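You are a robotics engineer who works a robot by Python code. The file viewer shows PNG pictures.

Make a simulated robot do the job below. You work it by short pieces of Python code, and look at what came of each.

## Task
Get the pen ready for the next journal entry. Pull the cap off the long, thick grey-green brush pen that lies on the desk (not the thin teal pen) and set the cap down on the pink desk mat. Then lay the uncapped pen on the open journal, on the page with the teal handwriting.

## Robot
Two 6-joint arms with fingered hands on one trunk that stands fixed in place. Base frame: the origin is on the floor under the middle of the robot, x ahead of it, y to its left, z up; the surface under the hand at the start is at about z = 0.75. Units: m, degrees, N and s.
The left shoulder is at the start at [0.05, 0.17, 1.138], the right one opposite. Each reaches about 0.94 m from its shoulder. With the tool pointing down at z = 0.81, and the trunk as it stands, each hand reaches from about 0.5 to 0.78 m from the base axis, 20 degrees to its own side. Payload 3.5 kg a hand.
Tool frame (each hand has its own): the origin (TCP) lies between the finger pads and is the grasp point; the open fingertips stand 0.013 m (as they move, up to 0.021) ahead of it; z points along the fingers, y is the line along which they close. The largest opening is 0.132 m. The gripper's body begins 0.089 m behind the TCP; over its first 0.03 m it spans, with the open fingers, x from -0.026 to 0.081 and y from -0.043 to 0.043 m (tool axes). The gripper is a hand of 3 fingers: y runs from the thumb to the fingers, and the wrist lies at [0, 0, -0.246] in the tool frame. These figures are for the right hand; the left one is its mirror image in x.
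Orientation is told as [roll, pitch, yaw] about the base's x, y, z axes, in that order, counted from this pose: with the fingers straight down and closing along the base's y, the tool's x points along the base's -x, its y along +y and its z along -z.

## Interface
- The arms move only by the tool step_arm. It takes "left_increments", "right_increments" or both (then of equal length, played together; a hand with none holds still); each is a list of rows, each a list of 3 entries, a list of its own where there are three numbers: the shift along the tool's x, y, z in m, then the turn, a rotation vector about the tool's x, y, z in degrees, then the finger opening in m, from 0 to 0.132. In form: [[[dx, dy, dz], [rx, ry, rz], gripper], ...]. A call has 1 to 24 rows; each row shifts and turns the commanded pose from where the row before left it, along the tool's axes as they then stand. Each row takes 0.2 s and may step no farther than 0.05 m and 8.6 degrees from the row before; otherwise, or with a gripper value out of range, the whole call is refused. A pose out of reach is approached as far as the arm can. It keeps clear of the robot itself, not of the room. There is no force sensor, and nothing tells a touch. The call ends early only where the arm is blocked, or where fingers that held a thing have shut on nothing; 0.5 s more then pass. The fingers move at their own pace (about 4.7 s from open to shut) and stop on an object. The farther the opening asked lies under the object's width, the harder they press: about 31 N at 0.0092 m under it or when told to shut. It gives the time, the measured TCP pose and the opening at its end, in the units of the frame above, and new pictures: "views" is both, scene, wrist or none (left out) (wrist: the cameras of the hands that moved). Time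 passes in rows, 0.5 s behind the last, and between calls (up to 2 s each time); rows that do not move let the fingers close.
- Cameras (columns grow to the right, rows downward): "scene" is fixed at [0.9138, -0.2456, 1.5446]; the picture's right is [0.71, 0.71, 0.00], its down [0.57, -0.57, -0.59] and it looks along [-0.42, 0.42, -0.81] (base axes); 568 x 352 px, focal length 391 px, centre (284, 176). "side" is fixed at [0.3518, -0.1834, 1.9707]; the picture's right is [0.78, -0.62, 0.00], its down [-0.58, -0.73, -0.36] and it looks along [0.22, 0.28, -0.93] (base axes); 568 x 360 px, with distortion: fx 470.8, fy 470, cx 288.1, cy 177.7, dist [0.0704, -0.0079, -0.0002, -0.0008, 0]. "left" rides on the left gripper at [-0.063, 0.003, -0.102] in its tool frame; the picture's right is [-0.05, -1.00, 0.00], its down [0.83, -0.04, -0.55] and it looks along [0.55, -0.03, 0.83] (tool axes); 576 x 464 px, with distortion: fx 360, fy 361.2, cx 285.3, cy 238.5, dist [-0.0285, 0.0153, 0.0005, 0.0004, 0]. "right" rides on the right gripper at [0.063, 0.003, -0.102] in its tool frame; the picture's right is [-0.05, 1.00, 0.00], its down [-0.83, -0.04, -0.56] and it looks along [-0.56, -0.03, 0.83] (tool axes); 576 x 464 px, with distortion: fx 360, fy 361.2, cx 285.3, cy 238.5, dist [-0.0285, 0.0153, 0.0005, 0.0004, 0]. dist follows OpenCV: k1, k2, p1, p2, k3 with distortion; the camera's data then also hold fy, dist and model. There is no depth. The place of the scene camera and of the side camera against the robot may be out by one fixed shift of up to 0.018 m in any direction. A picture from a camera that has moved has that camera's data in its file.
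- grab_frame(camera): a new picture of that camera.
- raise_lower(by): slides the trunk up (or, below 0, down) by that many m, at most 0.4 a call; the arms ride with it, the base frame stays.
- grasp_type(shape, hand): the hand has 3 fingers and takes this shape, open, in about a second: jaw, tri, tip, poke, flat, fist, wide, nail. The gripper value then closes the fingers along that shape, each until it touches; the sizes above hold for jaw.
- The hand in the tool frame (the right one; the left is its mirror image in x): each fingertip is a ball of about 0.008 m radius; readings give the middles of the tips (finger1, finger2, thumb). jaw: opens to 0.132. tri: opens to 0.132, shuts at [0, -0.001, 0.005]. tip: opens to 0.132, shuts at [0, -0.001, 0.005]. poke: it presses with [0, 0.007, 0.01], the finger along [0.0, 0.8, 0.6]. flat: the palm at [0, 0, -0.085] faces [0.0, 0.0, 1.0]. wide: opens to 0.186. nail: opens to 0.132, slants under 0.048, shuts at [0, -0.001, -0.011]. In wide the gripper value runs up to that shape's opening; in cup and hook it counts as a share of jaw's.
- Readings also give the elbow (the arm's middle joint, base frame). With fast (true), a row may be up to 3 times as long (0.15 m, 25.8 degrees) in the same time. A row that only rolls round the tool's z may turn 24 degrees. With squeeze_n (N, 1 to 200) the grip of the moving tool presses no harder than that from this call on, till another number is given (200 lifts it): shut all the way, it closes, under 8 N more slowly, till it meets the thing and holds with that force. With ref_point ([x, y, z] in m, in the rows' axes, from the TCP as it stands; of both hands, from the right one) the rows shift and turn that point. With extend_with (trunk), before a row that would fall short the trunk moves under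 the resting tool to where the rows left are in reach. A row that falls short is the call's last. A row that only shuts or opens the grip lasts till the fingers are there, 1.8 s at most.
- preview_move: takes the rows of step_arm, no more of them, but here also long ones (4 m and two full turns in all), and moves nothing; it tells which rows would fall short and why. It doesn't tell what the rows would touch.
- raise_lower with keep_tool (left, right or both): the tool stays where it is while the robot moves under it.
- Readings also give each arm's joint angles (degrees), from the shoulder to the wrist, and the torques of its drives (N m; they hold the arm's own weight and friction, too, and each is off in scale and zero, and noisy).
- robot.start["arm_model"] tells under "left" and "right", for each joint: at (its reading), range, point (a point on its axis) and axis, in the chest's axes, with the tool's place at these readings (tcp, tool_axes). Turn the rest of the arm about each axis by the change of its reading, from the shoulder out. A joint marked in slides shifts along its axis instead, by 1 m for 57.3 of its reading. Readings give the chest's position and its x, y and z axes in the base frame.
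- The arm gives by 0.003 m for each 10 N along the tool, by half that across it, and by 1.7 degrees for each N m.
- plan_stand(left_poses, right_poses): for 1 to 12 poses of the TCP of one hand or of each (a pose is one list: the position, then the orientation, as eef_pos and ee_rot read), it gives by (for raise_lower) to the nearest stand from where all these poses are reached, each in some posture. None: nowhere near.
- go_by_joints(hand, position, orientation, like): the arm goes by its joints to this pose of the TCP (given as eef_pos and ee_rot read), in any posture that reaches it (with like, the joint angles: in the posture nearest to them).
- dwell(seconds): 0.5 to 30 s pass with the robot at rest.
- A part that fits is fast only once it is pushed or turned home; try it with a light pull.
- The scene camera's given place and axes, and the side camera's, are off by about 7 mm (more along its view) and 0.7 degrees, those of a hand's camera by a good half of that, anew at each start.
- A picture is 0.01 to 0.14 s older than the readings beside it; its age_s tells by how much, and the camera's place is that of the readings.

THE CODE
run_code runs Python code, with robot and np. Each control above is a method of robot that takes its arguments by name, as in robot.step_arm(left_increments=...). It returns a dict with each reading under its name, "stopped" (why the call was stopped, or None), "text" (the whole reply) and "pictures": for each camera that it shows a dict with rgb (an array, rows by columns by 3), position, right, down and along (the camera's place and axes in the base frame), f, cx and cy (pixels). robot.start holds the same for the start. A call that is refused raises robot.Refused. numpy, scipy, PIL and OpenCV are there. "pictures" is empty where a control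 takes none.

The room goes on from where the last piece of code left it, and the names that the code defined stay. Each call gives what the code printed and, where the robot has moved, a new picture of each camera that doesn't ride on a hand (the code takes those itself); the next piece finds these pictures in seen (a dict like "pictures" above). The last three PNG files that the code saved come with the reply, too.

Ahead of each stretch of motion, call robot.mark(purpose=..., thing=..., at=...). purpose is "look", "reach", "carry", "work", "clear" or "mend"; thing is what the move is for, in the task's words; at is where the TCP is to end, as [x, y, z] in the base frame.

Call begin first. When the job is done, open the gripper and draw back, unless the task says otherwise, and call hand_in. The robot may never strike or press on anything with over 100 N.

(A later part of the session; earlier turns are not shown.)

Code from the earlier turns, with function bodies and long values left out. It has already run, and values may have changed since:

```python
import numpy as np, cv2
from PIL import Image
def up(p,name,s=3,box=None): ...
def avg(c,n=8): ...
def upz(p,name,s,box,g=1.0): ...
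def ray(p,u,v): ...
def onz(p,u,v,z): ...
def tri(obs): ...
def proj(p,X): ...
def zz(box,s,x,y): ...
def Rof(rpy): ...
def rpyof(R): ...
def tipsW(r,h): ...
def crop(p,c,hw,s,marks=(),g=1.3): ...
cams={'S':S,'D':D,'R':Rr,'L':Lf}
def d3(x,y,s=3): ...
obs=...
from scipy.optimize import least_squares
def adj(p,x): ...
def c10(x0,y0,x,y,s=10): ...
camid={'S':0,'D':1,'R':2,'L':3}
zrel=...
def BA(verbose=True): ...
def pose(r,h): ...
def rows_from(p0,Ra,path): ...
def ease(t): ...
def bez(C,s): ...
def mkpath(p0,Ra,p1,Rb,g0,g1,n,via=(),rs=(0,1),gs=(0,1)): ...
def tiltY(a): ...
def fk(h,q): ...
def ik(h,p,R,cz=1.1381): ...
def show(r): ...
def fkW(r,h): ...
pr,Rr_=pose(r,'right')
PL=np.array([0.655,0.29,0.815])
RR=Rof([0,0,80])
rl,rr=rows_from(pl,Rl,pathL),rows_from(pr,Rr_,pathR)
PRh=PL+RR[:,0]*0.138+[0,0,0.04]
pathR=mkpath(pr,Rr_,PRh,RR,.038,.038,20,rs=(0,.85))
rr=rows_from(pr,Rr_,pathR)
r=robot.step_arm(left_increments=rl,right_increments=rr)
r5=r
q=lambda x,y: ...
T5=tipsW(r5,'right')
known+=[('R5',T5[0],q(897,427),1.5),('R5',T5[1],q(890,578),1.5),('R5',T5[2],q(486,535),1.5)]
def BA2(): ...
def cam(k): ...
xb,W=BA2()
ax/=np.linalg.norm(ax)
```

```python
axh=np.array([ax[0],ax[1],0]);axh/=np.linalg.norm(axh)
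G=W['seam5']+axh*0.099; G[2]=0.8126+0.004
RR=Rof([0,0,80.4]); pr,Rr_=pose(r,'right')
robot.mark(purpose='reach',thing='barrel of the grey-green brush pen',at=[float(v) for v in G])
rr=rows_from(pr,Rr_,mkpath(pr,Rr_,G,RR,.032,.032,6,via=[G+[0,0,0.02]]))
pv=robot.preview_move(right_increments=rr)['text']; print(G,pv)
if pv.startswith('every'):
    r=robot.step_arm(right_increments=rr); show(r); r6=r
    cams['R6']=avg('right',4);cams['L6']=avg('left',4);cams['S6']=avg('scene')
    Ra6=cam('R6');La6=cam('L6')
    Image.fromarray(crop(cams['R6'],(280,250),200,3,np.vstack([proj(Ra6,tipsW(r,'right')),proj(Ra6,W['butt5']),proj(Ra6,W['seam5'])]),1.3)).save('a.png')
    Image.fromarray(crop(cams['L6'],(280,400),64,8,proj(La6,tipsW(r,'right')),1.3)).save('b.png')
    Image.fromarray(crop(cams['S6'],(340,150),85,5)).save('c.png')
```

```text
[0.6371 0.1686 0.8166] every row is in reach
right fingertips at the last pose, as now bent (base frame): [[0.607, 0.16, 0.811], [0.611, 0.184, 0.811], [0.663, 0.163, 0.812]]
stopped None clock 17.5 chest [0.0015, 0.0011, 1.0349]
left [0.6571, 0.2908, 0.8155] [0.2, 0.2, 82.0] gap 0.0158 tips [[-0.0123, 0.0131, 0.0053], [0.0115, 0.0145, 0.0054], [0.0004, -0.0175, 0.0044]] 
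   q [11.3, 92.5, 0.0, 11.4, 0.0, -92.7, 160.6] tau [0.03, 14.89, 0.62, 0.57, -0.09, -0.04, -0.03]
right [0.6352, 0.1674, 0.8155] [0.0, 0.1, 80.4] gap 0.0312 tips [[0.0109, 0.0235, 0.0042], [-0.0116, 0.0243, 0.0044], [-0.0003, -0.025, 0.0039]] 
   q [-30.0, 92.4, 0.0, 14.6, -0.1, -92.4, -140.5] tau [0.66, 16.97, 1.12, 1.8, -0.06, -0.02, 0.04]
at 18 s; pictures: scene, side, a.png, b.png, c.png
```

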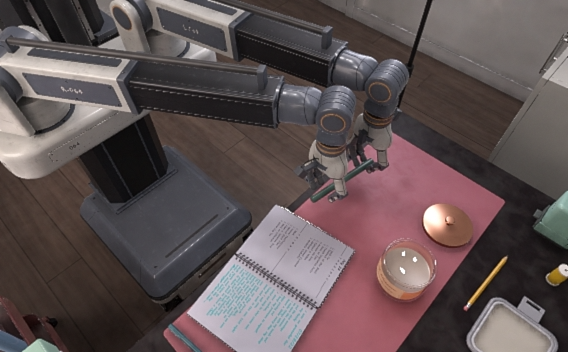

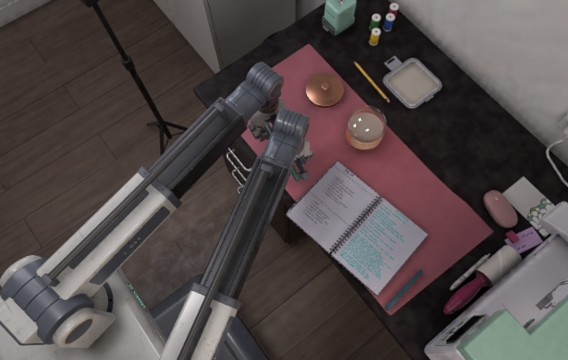

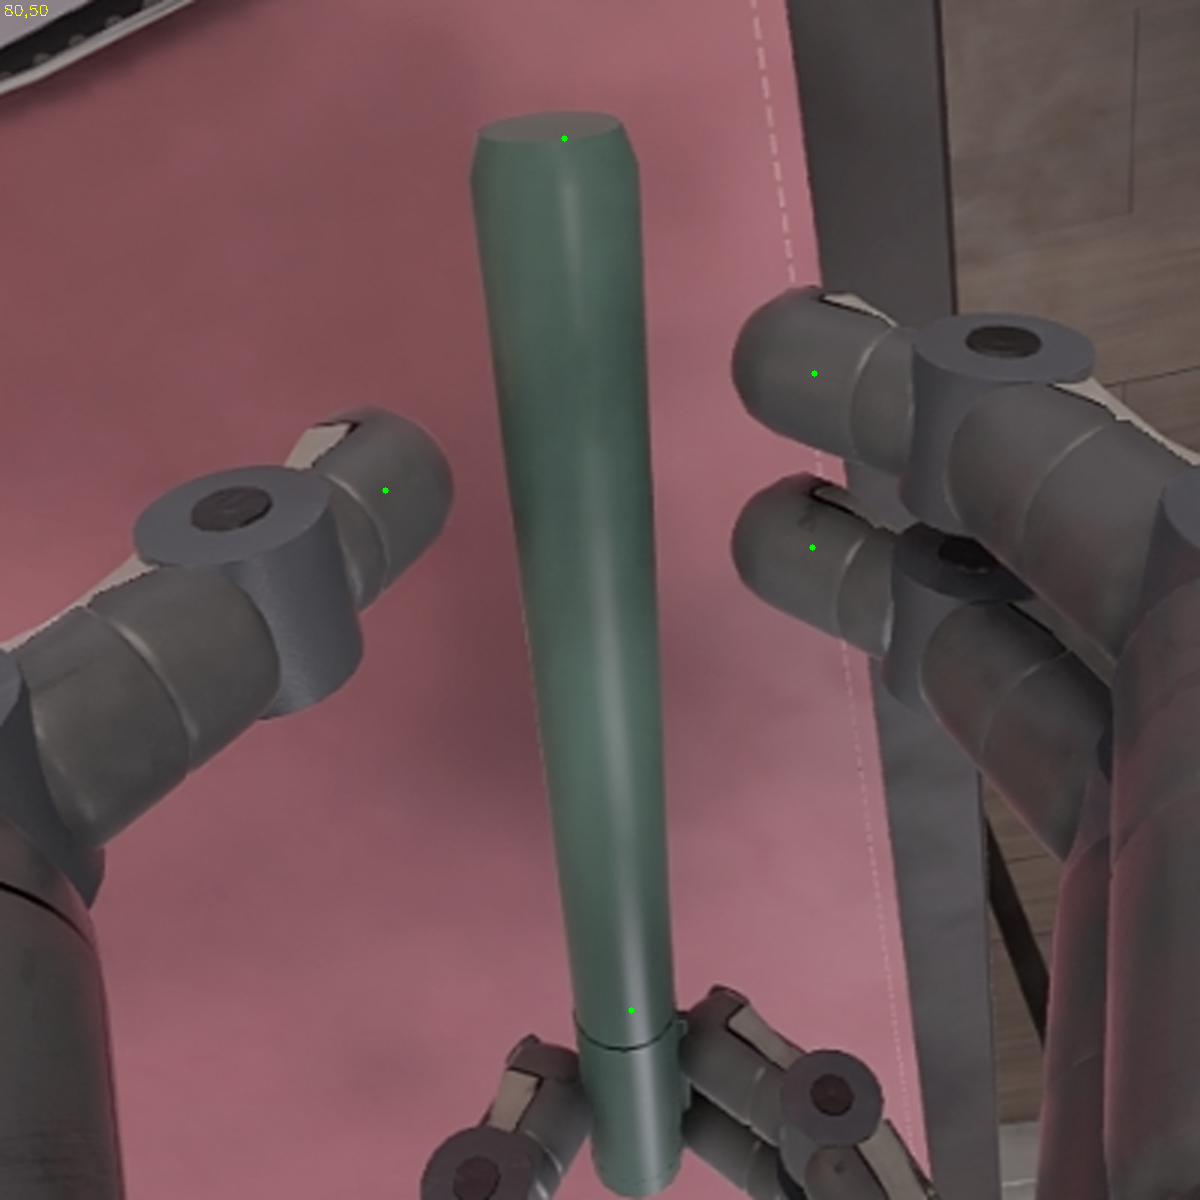

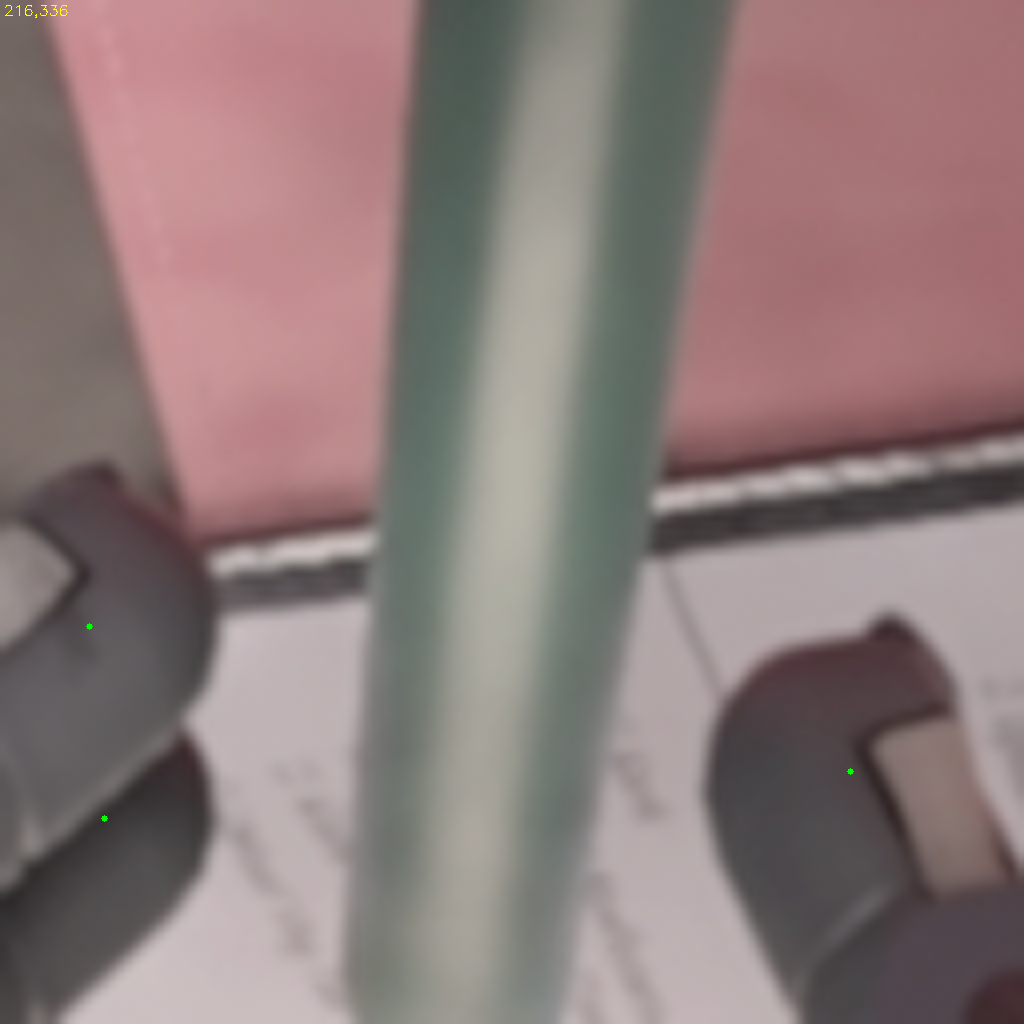

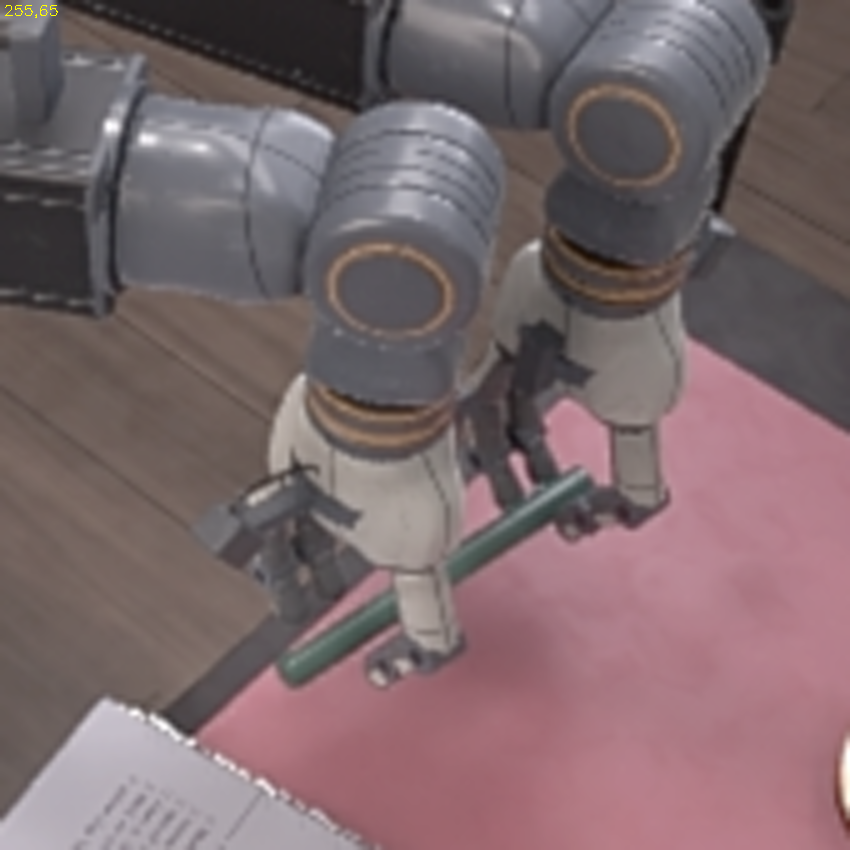

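```python
Z=[[0,0,0],[0,0,0],0.0]
r=robot.step_arm(left_increments=[Z]*2,right_increments=[Z]*2,squeeze_n=24); show(r); r7=r
cams['R7']=avg('right',3);cams['L7']=avg('left',3)
Image.fromarray(np.hstack([crop(cams['R7'],(280,250),200,2),crop(cams['L7'],(280,264),200,2)])).save('a.png')
```

```text
stopped None clock 19.1 chest [0.0015, 0.0011, 1.0349]
left [0.6571, 0.2908, 0.8155] [0.2, 0.2, 82.0] gap 0.0148 tips [[-0.0123, 0.0131, 0.0053], [0.0115, 0.0145, 0.0054], [-0.0002, -0.0167, 0.003]] 
   q [11.3, 92.5, 0.0, 11.4, 0.0, -92.7, 160.6] tau [0.08, 15.04, 0.53, -0.02, -0.07, 0.02, -0.06]
right [0.6353, 0.1673, 0.8153] [0.0, 0.1, 80.4] gap 0.011 tips [[0.0118, 0.0106, 0.0057], [-0.0125, 0.0121, 0.0046], [0.0002, -0.0146, 0.0032]] 
   q [-30.0, 92.4, 0.0, 14.6, -0.1, -92.4, -140.5] tau [0.69, 17.56, 1.15, 1.98, 0.01, -0.15, 0.02]
at 19 s; pictures: scene, side, a.png
```

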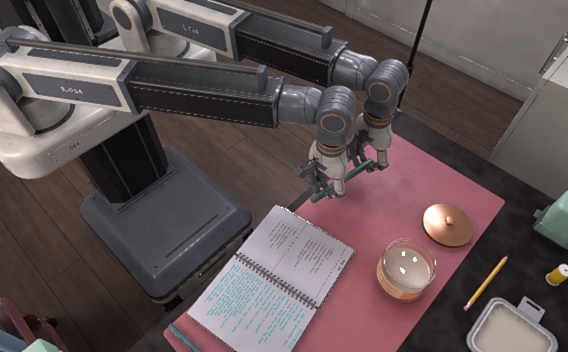

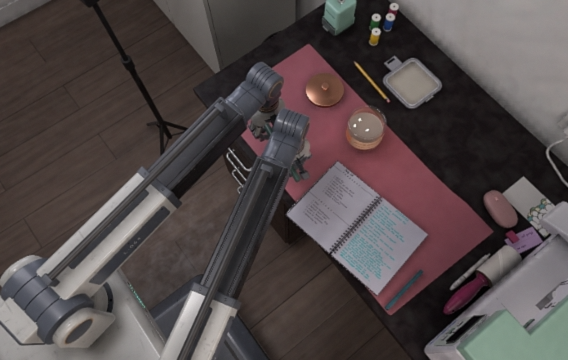

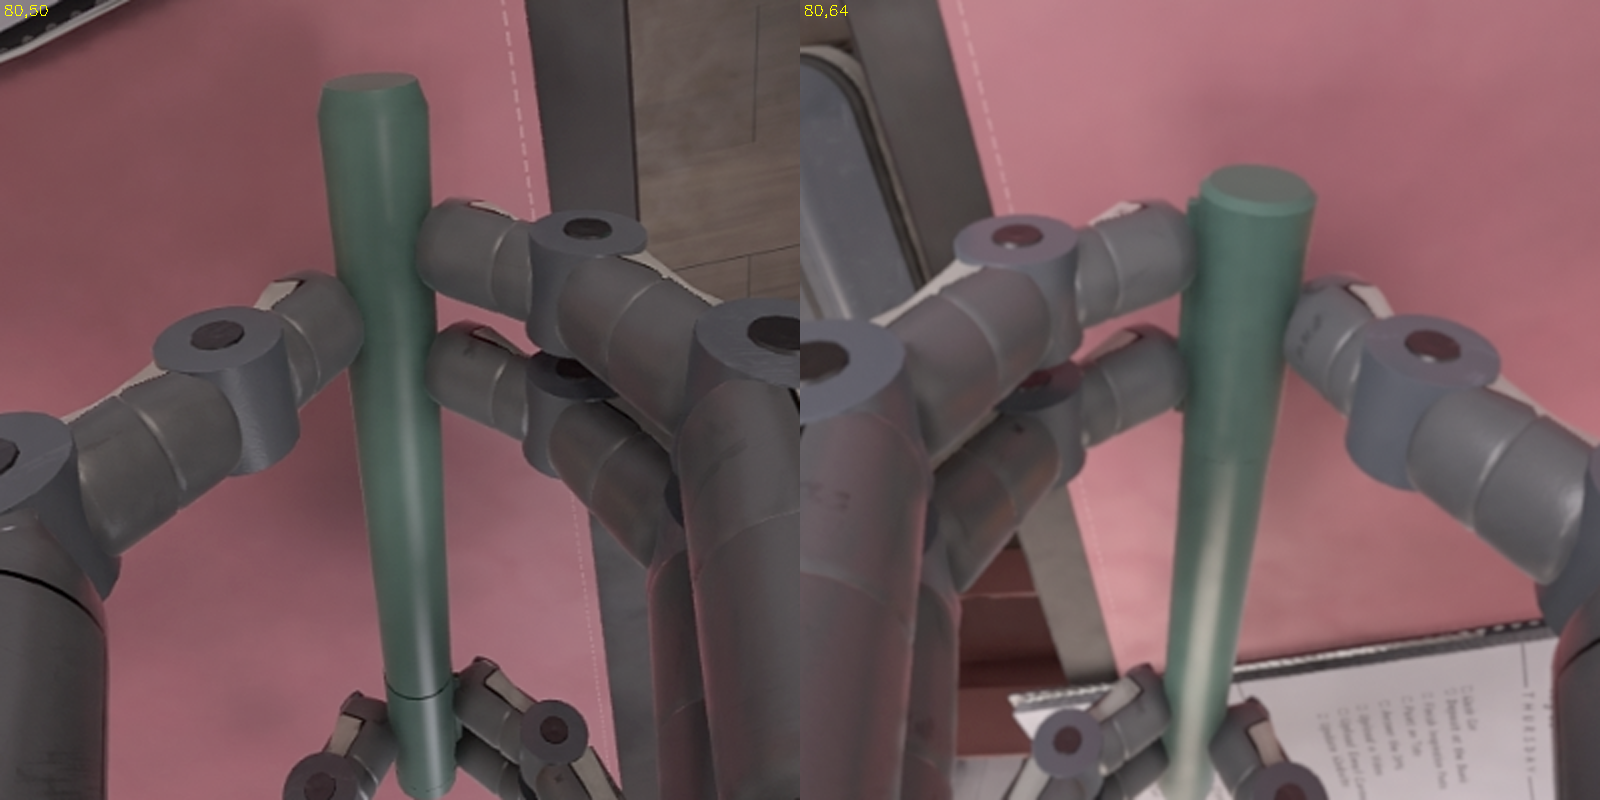

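```python
cams['S7']=avg('scene',12);cams['S6b']=cams['S6']
Image.fromarray(np.hstack([crop(cams['R6'],(277,170),95,4),crop(cams['R7'],(277,170),95,4)])).save('a.png')
Image.fromarray(np.hstack([crop(cams['L7'],(275,425),40,10,g=1.6),crop(cams['R7'],(290,415),40,10,g=1.7)])).save('b.png')
Image.fromarray(np.hstack([crop(cams['S6'],(335,185),35,11),crop(cams['S7'],(335,185),35,11)])).save('c.png')
def edges(p,v,u0,u1):
    a=p['rgb'][v-2:v+3].astype(float).mean(0); s=a[:,0]-a[:,1]; seg=s[u0:u1]; i=np.where(seg<5)[0]; l,h=u0+i[0],u0+i[-1]
    def one(k,d):
        idx=k+d*np.arange(-4,6); o=s[idx[-2:]].mean(); n=s[idx[:2]].mean(); return idx[0]-d*.5+d*np.clip((o-s[idx])/(o-n),0,1).sum()
    return one(l,-1),one(h,1)
for k,vs,u in (('R5',(125,160,250,320),(235,305)),('R6',(115,135,280,330,370),(225,312)),('R7',(115,135,280,330,370),(225,312)),('L2',(120,200,220,280,350),(255,330)),('L3',(300,350,440),(255,325)),('L6',(320,350,385),(252,325)),('L7',(320,350,385),(252,325))):
    c=cam(k); out=[]
    for v in vs:
        a,b=edges(c,v,*u); o,d=ray(c,(a+b)/2,v); dep=.0158*360/(b-a); X=o+d*dep/(d@c['along']); out.append((v,round(b-a,2),X.round(4).tolist()))
    print(k,out)
```

```text
R5 [(125, np.float64(40.14), [0.6318, 0.1359, 0.8174]), (160, np.float64(37.81), [0.6343, 0.1505, 0.8168]), (250, np.float64(32.16), [0.6421, 0.1966, 0.8164]), (320, np.float64(27.59), [0.6507, 0.2462, 0.8152])]
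R6 [(115, np.float64(55.82), [0.6323, 0.1352, 0.815]), (135, np.float64(54.28), [0.6332, 0.1408, 0.8153]), (280, np.float64(41.66), [0.6425, 0.1958, 0.8146]), (330, np.float64(37.19), [0.6474, 0.2238, 0.8139]), (370, np.float64(33.8), [0.6519, 0.2508, 0.8138])]
R7 [(115, np.float64(54.96), [0.6321, 0.1358, 0.8132]), (135, np.float64(52.93), [0.6331, 0.1417, 0.8126]), (280, np.float64(40.97), [0.6425, 0.1974, 0.8127]), (330, np.float64(37.19), [0.647, 0.2239, 0.8138]), (370, np.float64(33.7), [0.6517, 0.2513, 0.8135])]
L2 [(120, np.float64(41.45), [0.6961, 0.4562, 0.7885]), (200, np.float64(31.99), [0.6989, 0.412, 0.7691]), (220, np.float64(29.7), [0.6993, 0.3968, 0.7628]), (280, np.float64(25.32), [0.6999, 0.3488, 0.7548]), (350, np.float64(20.6), [0.7006, 0.2705, 0.7447])]
L3 [(300, np.float64(38.32), [0.7009, 0.3879, 0.758]), (350, np.float64(31.31), [0.7016, 0.3437, 0.7473]), (440, np.float64(22.16), [0.7032, 0.229, 0.7332])]
L6 [(320, np.float64(40.29), [0.6497, 0.2464, 0.8114]), (350, np.float64(37.91), [0.6468, 0.2296, 0.812]), (385, np.float64(35.14), [0.6429, 0.2071, 0.8129])]
L7 [(320, np.float64(40.13), [0.6494, 0.246, 0.811]), (350, np.float64(37.4), [0.6464, 0.228, 0.8106]), (385, np.float64(34.53), [0.6424, 0.2046, 0.8112])]
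at 19 s; pictures: a.png, b.png, c.png
```

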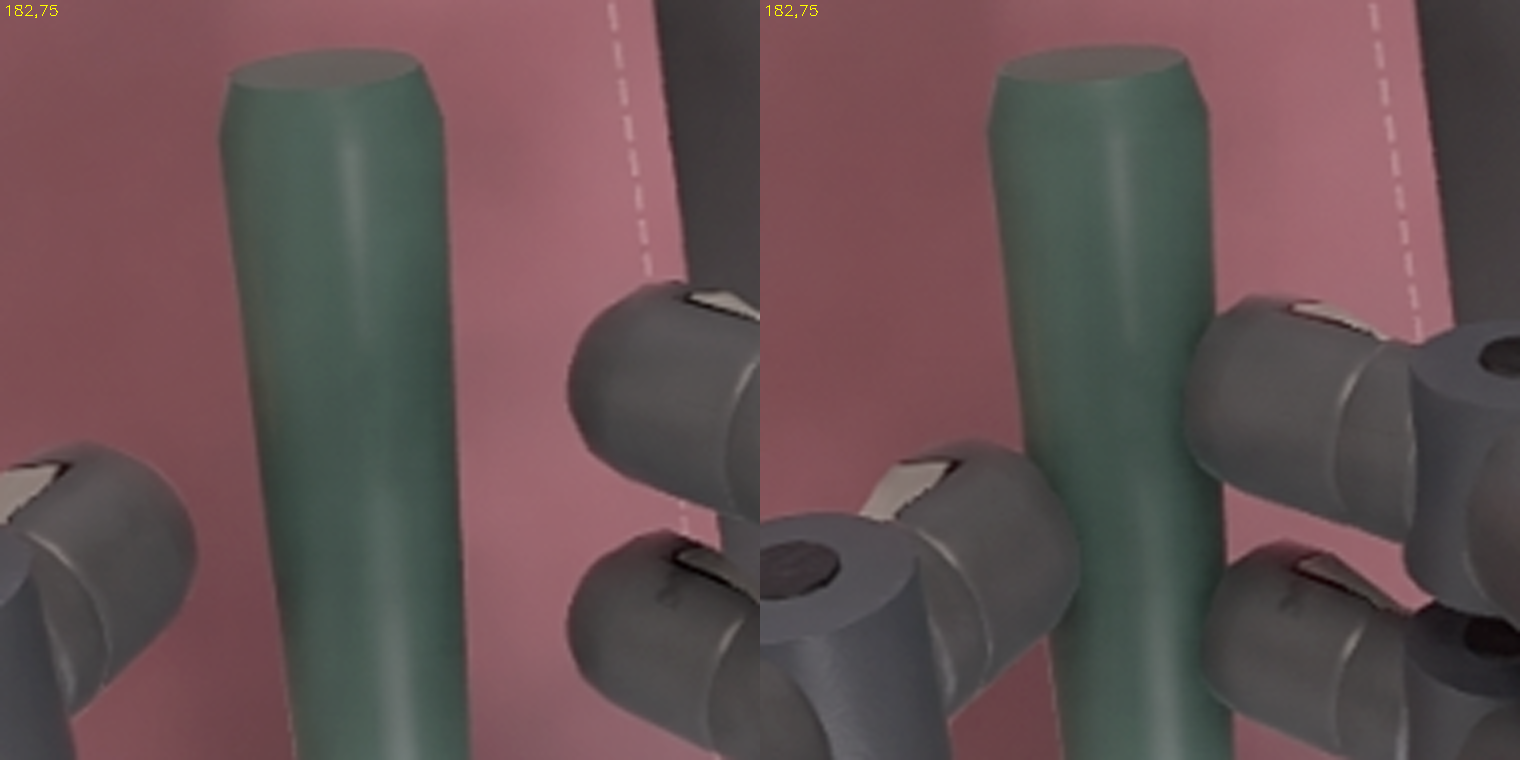

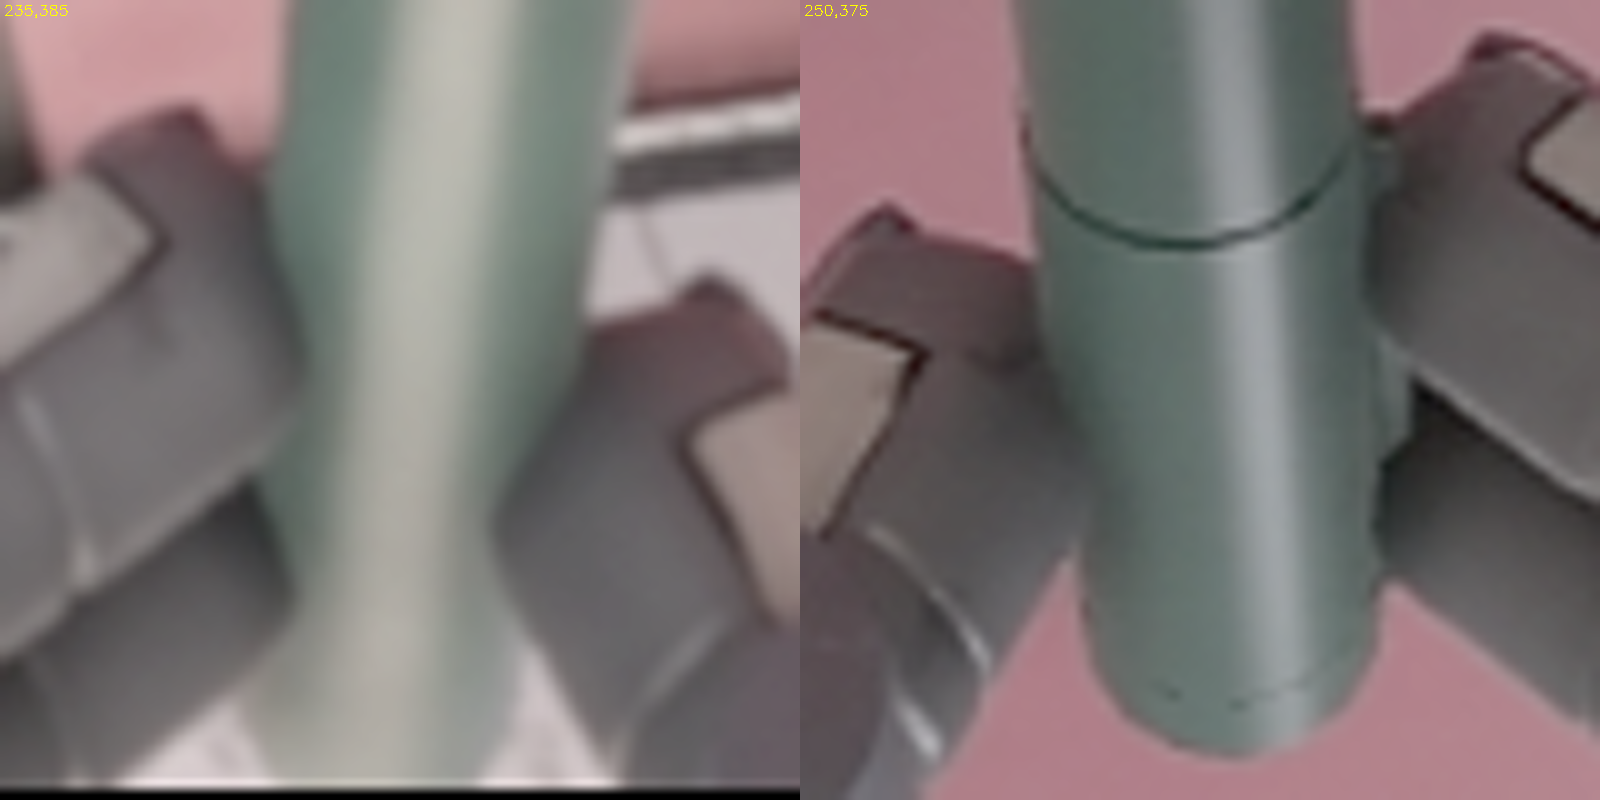

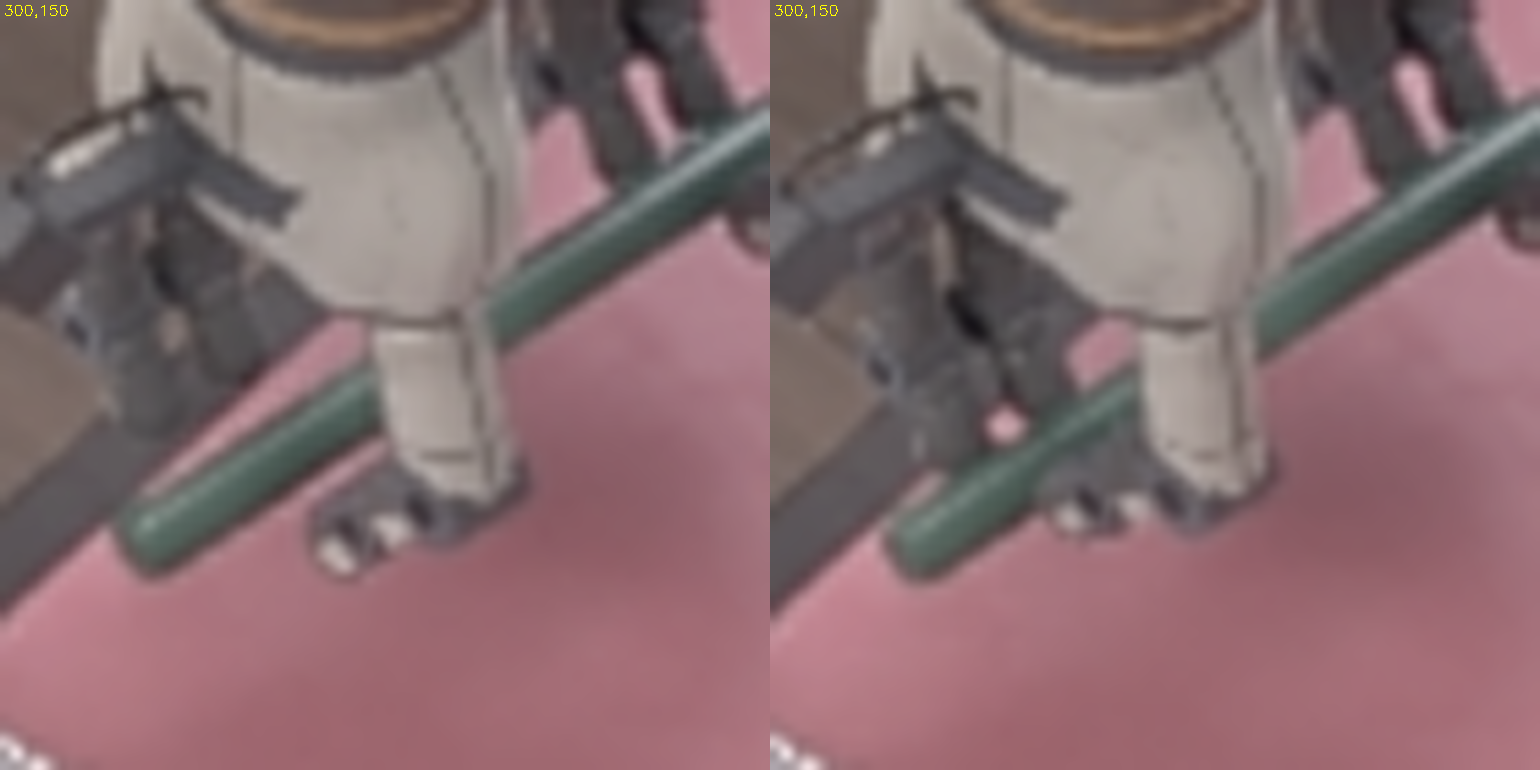

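```python
pl,Rl=pose(r,'left')
robot.mark(purpose='work',thing='cap of the grey-green brush pen',at=[float(v) for v in pl-axh*0.06])
rl=rows_from(pl,Rl,[(pl-axh*s,Rl,0) for s in (.001,.003,.006,.009,.012,.015)])
r=robot.step_arm(left_increments=rl); show(r); r8=r
cams['R8']=avg('right',3);cams['L8']=avg('left',3)
Image.fromarray(np.hstack([crop(cams['R8'],(280,250),200,2),crop(cams['L8'],(280,264),200,2)])).save('a.png')
print([np.diff(edges(cams['R8'],v,225,312)) for v in (115,135,280,330)])
```

```text
stopped None clock 20.7 chest [0.0015, 0.0011, 1.0349]
left [0.6585, 0.3058, 0.8156] [0.2, 0.2, 82.0] gap 0.0148 tips [[-0.0123, 0.0131, 0.0053], [0.0115, 0.0145, 0.0054], [-0.0002, -0.0167, 0.003]] 
   q [12.5, 92.5, 0.0, 11.7, 0.0, -92.7, 159.4] tau [-0.18, 15.3, 0.48, -0.03, -0.15, -0.04, -0.03]
right [0.6352, 0.1673, 0.8153] [0.0, 0.1, 80.4] gap 0.0114 tips [[0.0118, 0.0106, 0.0057], [-0.0125, 0.0121, 0.0046], [0.0002, -0.0146, 0.0032]] 
   q [-30.0, 92.4, 0.0, 14.6, -0.1, -92.3, -140.5] tau [0.21, 17.78, 1.05, 1.82, -0.05, -0.13, 0.05]
[array([54.7171]), array([52.9071]), array([41.1746]), array([37.2903])]
at 21 s; pictures: scene, side, a.png
```

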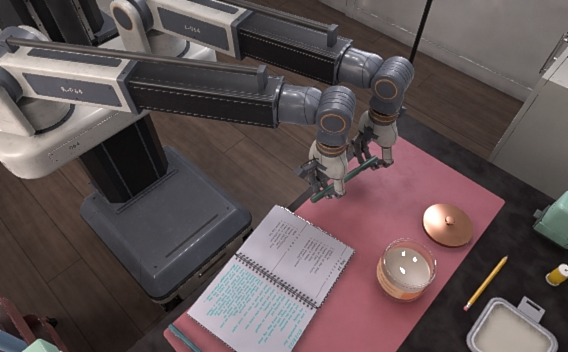

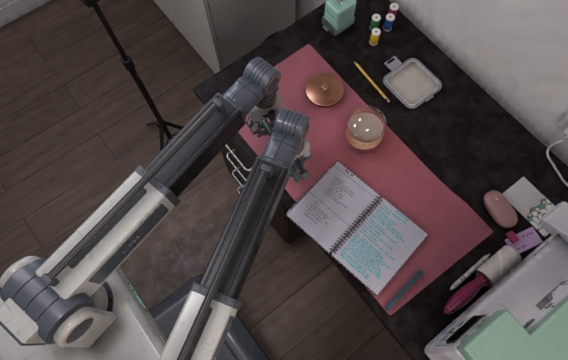

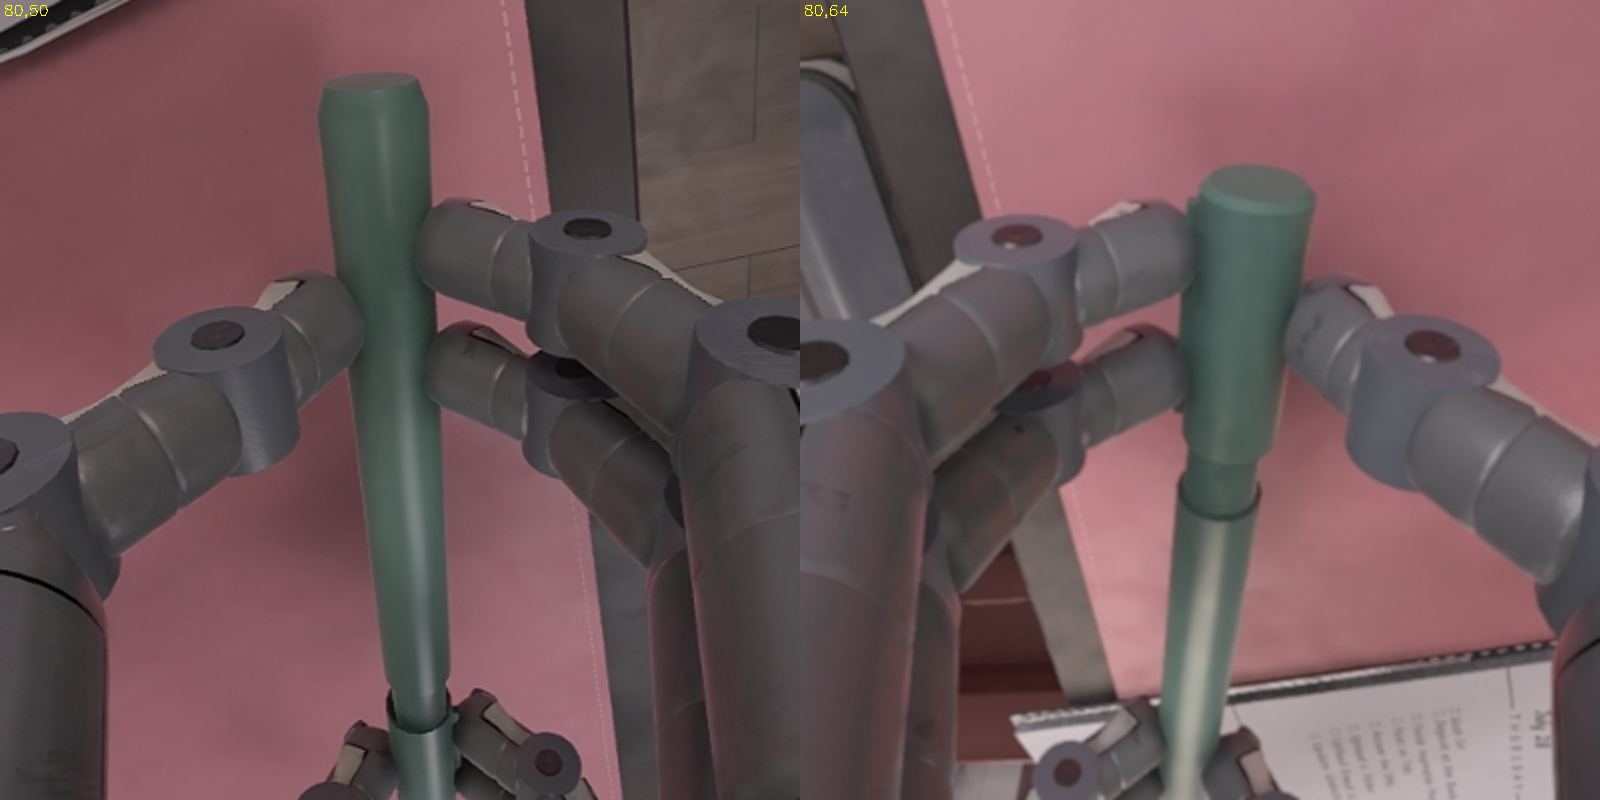

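```python
pl,Rl=pose(r,'left')
r=robot.step_arm(left_increments=rows_from(pl,Rl,[(pl-axh*s,Rl,0) for s in (.006,.016,.028,.038,.045)])); r9=r
print(r['stopped'],r['left_finger_gap'],r['right_finger_gap'])
cams['R9']=avg('right',3);cams['L9']=avg('left',3)
Image.fromarray(np.hstack([crop(cams['R9'],(280,264),200,2),crop(cams['L9'],(280,264),200,2)])).save('a.png')
if r['stopped'] is None and r['left_finger_gap']>0.012 and r['right_finger_gap']>0.008:
    PC=np.array([0.685,0.375,0.7668]); pl,Rl=pose(r,'left')
    robot.mark(purpose='carry',thing='cap of the grey-green brush pen',at=[float(v) for v in PC])
    rl=rows_from(pl,Rl,mkpath(pl,Rl,PC,Rof([0,-0.1,82]),0,0,10,via=[PC+[0,0,0.035],PC+[0,0,0.012]]))
    r=robot.step_arm(left_increments=rl); show(r); r10=r; print(fkW(r,'left'))
    cams['L10']=avg('left',3);cams['R10']=avg('right',3);cams['S10']=avg('scene')
    upz(cams['L10'],'b.png',2.5,(0,0,576,464),1.2)
    Image.fromarray(np.hstack([crop(cams['R10'],(290,404),60,7,g=1.5),crop(cams['S10'],(365,170),60,7)])).save('c.png')
```

```text
None 0.0148 0.0114
stopped None clock 25.0 chest [0.0015, 0.0012, 1.0349]
left [0.6852, 0.3743, 0.769] [0.0, -0.3, 81.9] gap 0.0147 tips [[-0.0123, 0.0131, 0.0053], [0.0115, 0.0145, 0.0054], [-0.0002, -0.0167, 0.003]] 
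   q [17.7, 88.3, 0.0, 14.1, -0.2, -88.2, 154.1] tau [-0.16, 16.27, 0.43, -0.99, -0.1, -0.04, -0.02]
right [0.6353, 0.1674, 0.8152] [0.0, 0.1, 80.4] gap 0.0112 tips [[0.0118, 0.0106, 0.0057], [-0.0112, 0.0102, 0.0049], [0.0002, -0.0146, 0.0032]] 
   q [-30.0, 92.4, 0.0, 14.6, -0.1, -92.3, -140.5] tau [0.65, 17.31, 1.02, 2.17, -0.05, -0.07, 0.09]
(array([0.6848, 0.374 , 0.7693]), array([ 0.0028, -0.2082, 81.7922]))
at 25 s; pictures: scene, side, a.png, b.png, c.png
```

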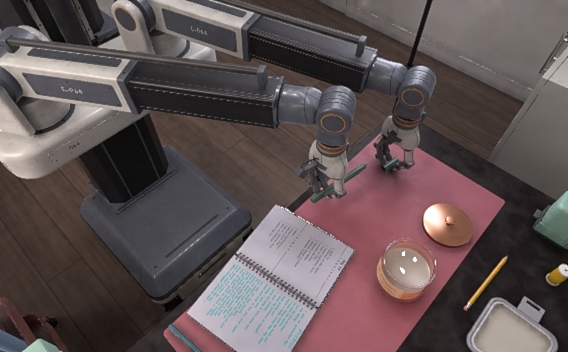

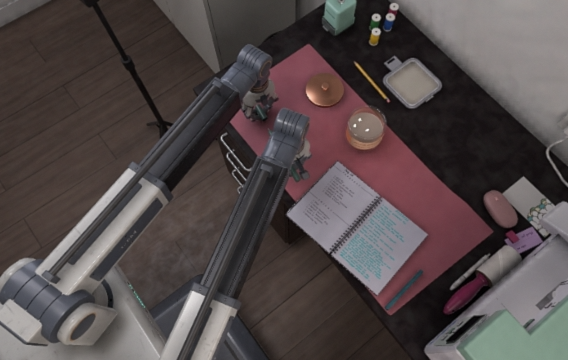

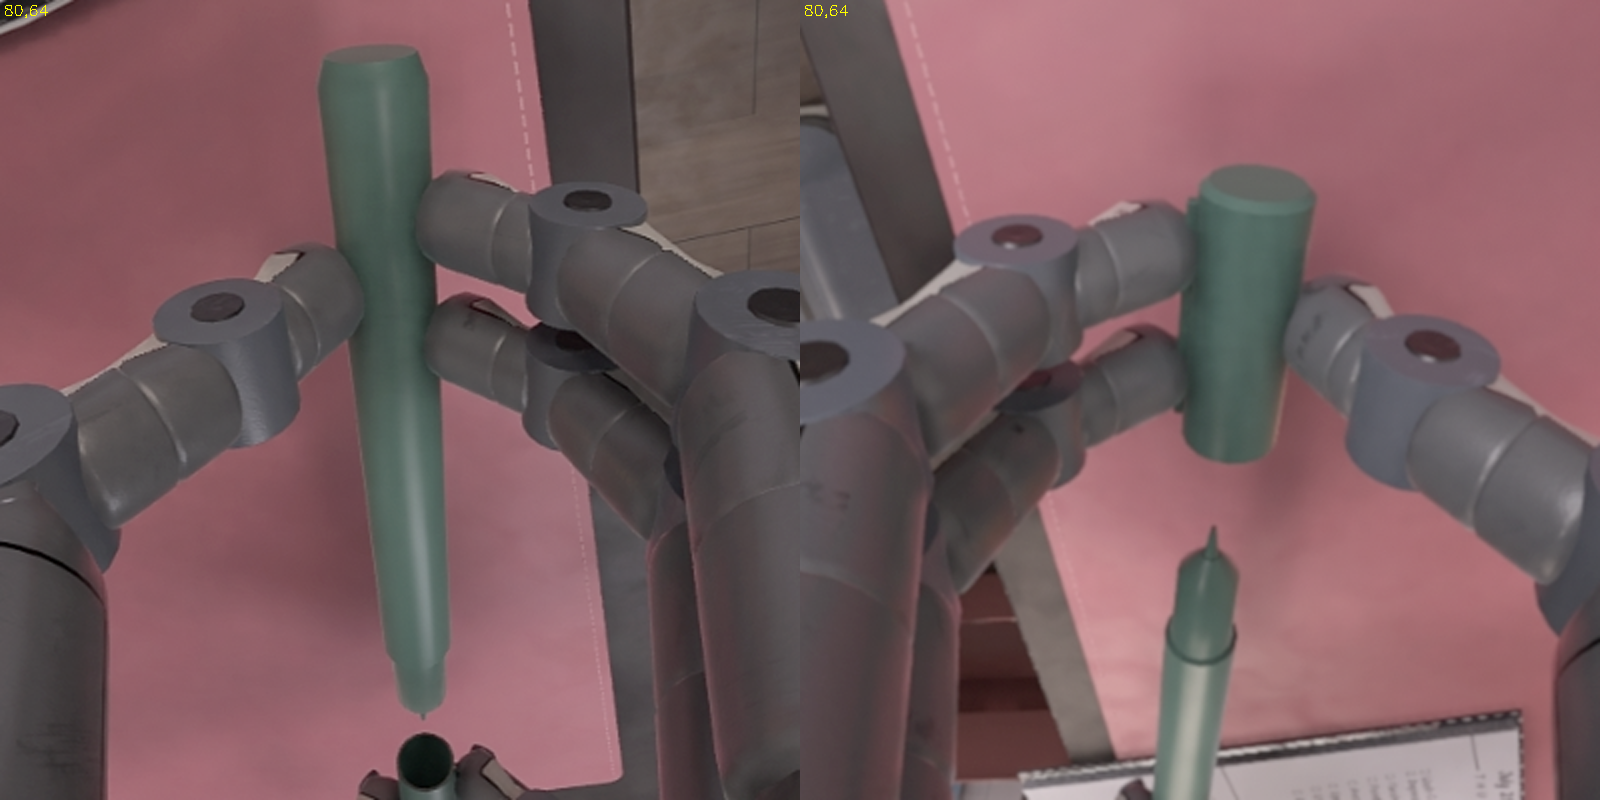

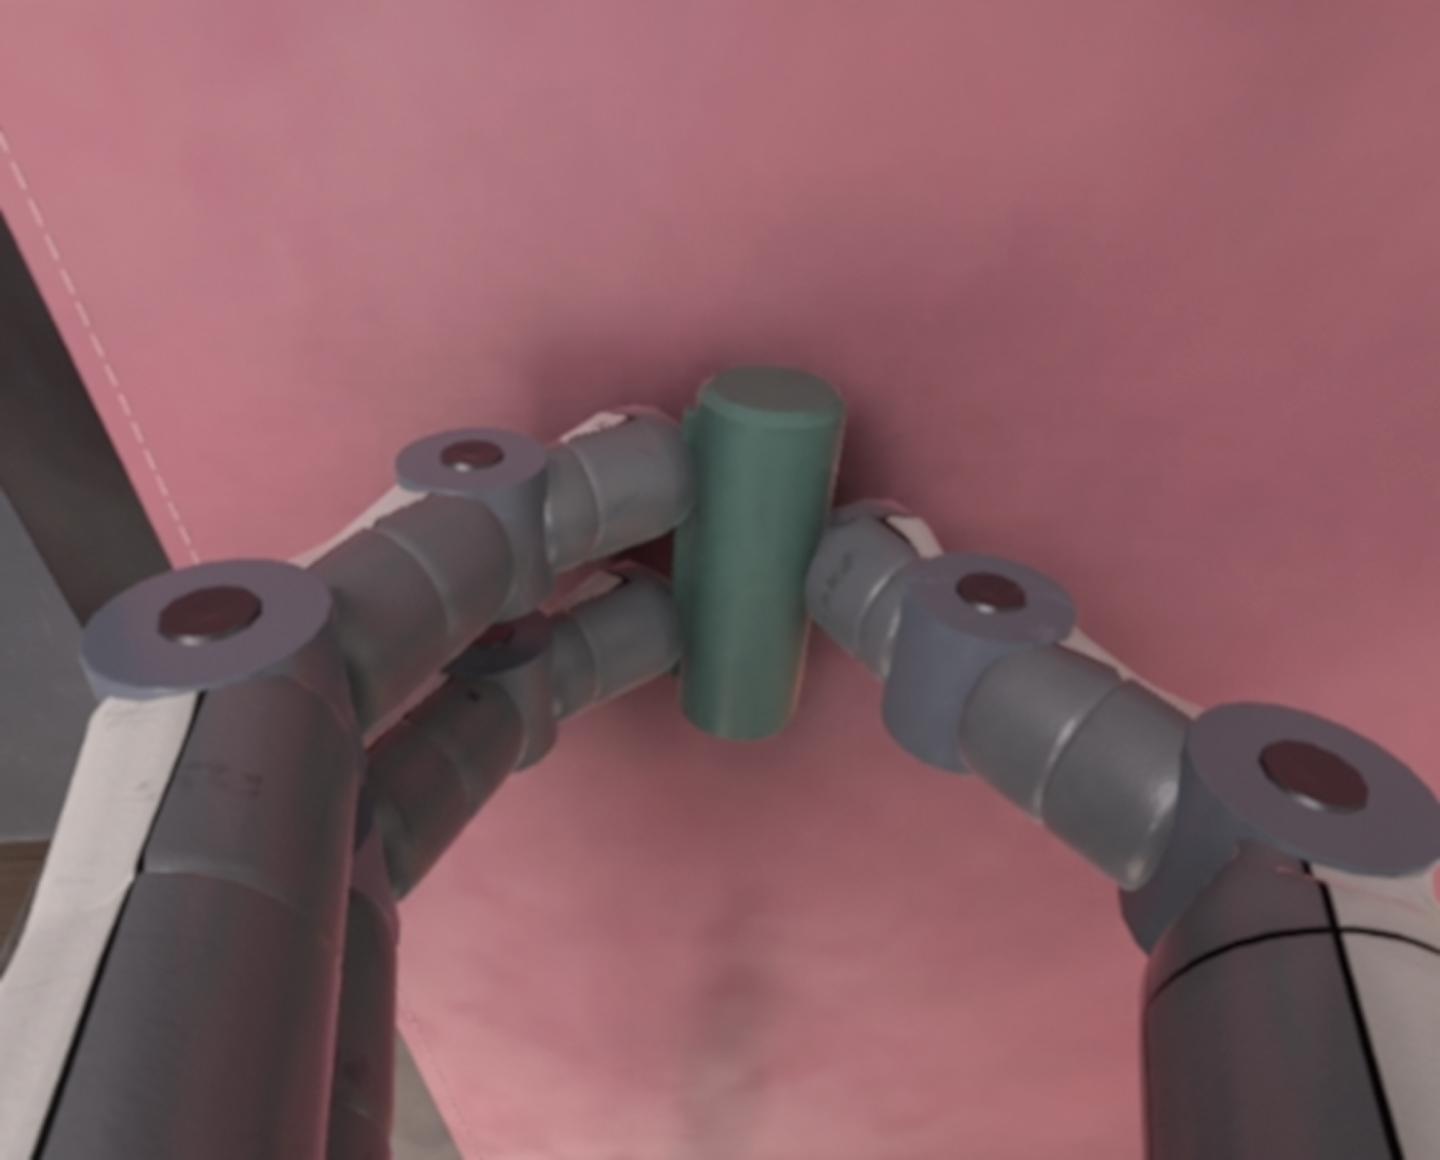

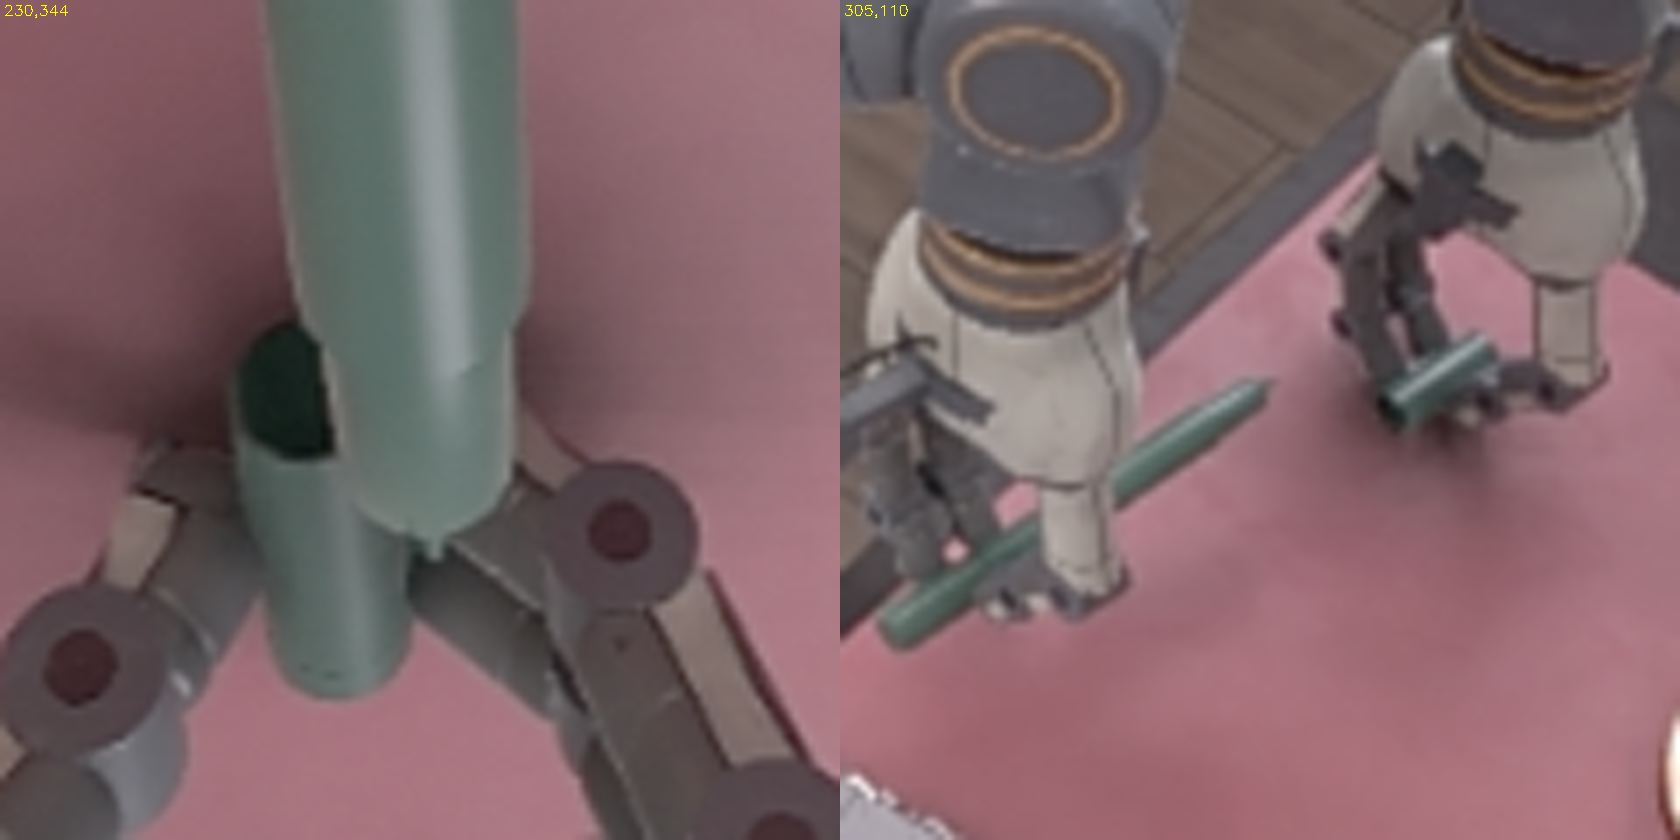

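```python
pl,Rl=pose(r,'left')
PU=np.array([0.60,0.40,0.89])
robot.mark(purpose='clear',thing='cap of the grey-green brush pen',at=[float(v) for v in PU])
pd=pl+[0,0,-0.0012]
path=[(pd,Rl,0.0),(pd,Rl,0.016),(pd,Rl,0.02),(pd,Rl,0.024),(pd,Rl,0.028)]
r=robot.step_arm(left_increments=rows_from(pl,Rl,path)); show(r)
cams['L11']=avg('left',2)
pl,Rl=pose(r,'left')
if r['stopped'] is None and r['left_finger_gap']>0.024:
    r=robot.step_arm(left_increments=rows_from(pl,Rl,mkpath(pl,Rl,PU,Rl,0.03,0.07,10,via=[pl+[0,0,0.05],pl+[0,0,0.11]]))); show(r)
cams['L12']=avg('left',2);cams['R12']=avg('right',3);cams['S12']=avg('scene')
Image.fromarray(np.hstack([cams['L11']['rgb'],cams['L12']['rgb'],cams['R12']['rgb']])).save('a.png')
tip,e=tri([(cam('L9'),286.3,327),(cam('R9'),291.5,424)]); print('tip',tip,e)
print([np.diff(edges(cams['R12'],v,225,312)) for v in (115,135,280,330)])
```

```text
stopped None clock 26.7 chest [0.0015, 0.0012, 1.0349]
left [0.6847, 0.3734, 0.7671] [0.0, -0.3, 81.9] gap 0.0276 tips [[-0.0118, 0.0218, 0.0056], [0.0117, 0.0222, 0.0046], [0.0001, -0.0229, 0.0036]] 
   q [17.7, 88.3, 0.0, 14.1, -0.2, -88.1, 154.2] tau [0.05, 15.95, 0.51, -1.86, -0.1, -0.02, -0.05]
right [0.6353, 0.1674, 0.8152] [0.0, 0.1, 80.4] gap 0.0112 tips [[0.0118, 0.0106, 0.0057], [-0.0112, 0.0102, 0.0049], [0.0002, -0.0146, 0.0032]] 
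   q [-30.0, 92.4, 0.0, 14.6, -0.1, -92.3, -140.5] tau [0.13, 17.69, 1.07, 1.65, -0.1, -0.08, 0.08]
stopped None clock 29.2 chest [0.0014, 0.0012, 1.0349]
left [0.6019, 0.4018, 0.8886] [-0.1, -0.1, 81.9] gap 0.0682 tips [[-0.0121, 0.0424, 0.0045], [0.0118, 0.0414, 0.0058], [-0.0002, -0.0427, 0.0036]] 
   q [22.7, 99.7, 0.0, 10.5, -0.1, -99.5, 149.1] tau [-0.13, 14.38, 0.54, 3.41, -0.17, -0.1, -0.01]
right [0.6352, 0.1675, 0.8153] [0.0, 0.1, 80.4] gap 0.0111 tips [[0.0118, 0.0106, 0.0057], [-0.0112, 0.0102, 0.0049], [0.0002, -0.0146, 0.0032]] 
   q [-30.0, 92.4, 0.0, 14.6, -0.1, -92.4, -140.5] tau [0.32, 17.79, 1.13, 2.01, -0.05, -0.1, 0.03]
tip [0.6602 0.3025 0.8108] [np.float64(0.000591368017018876), np.float64(0.0005913680170192316)]
[array([55.1084]), array([52.9666]), array([41.2646]), array([37.1398])]
at 29 s; pictures: scene, side, a.png
```

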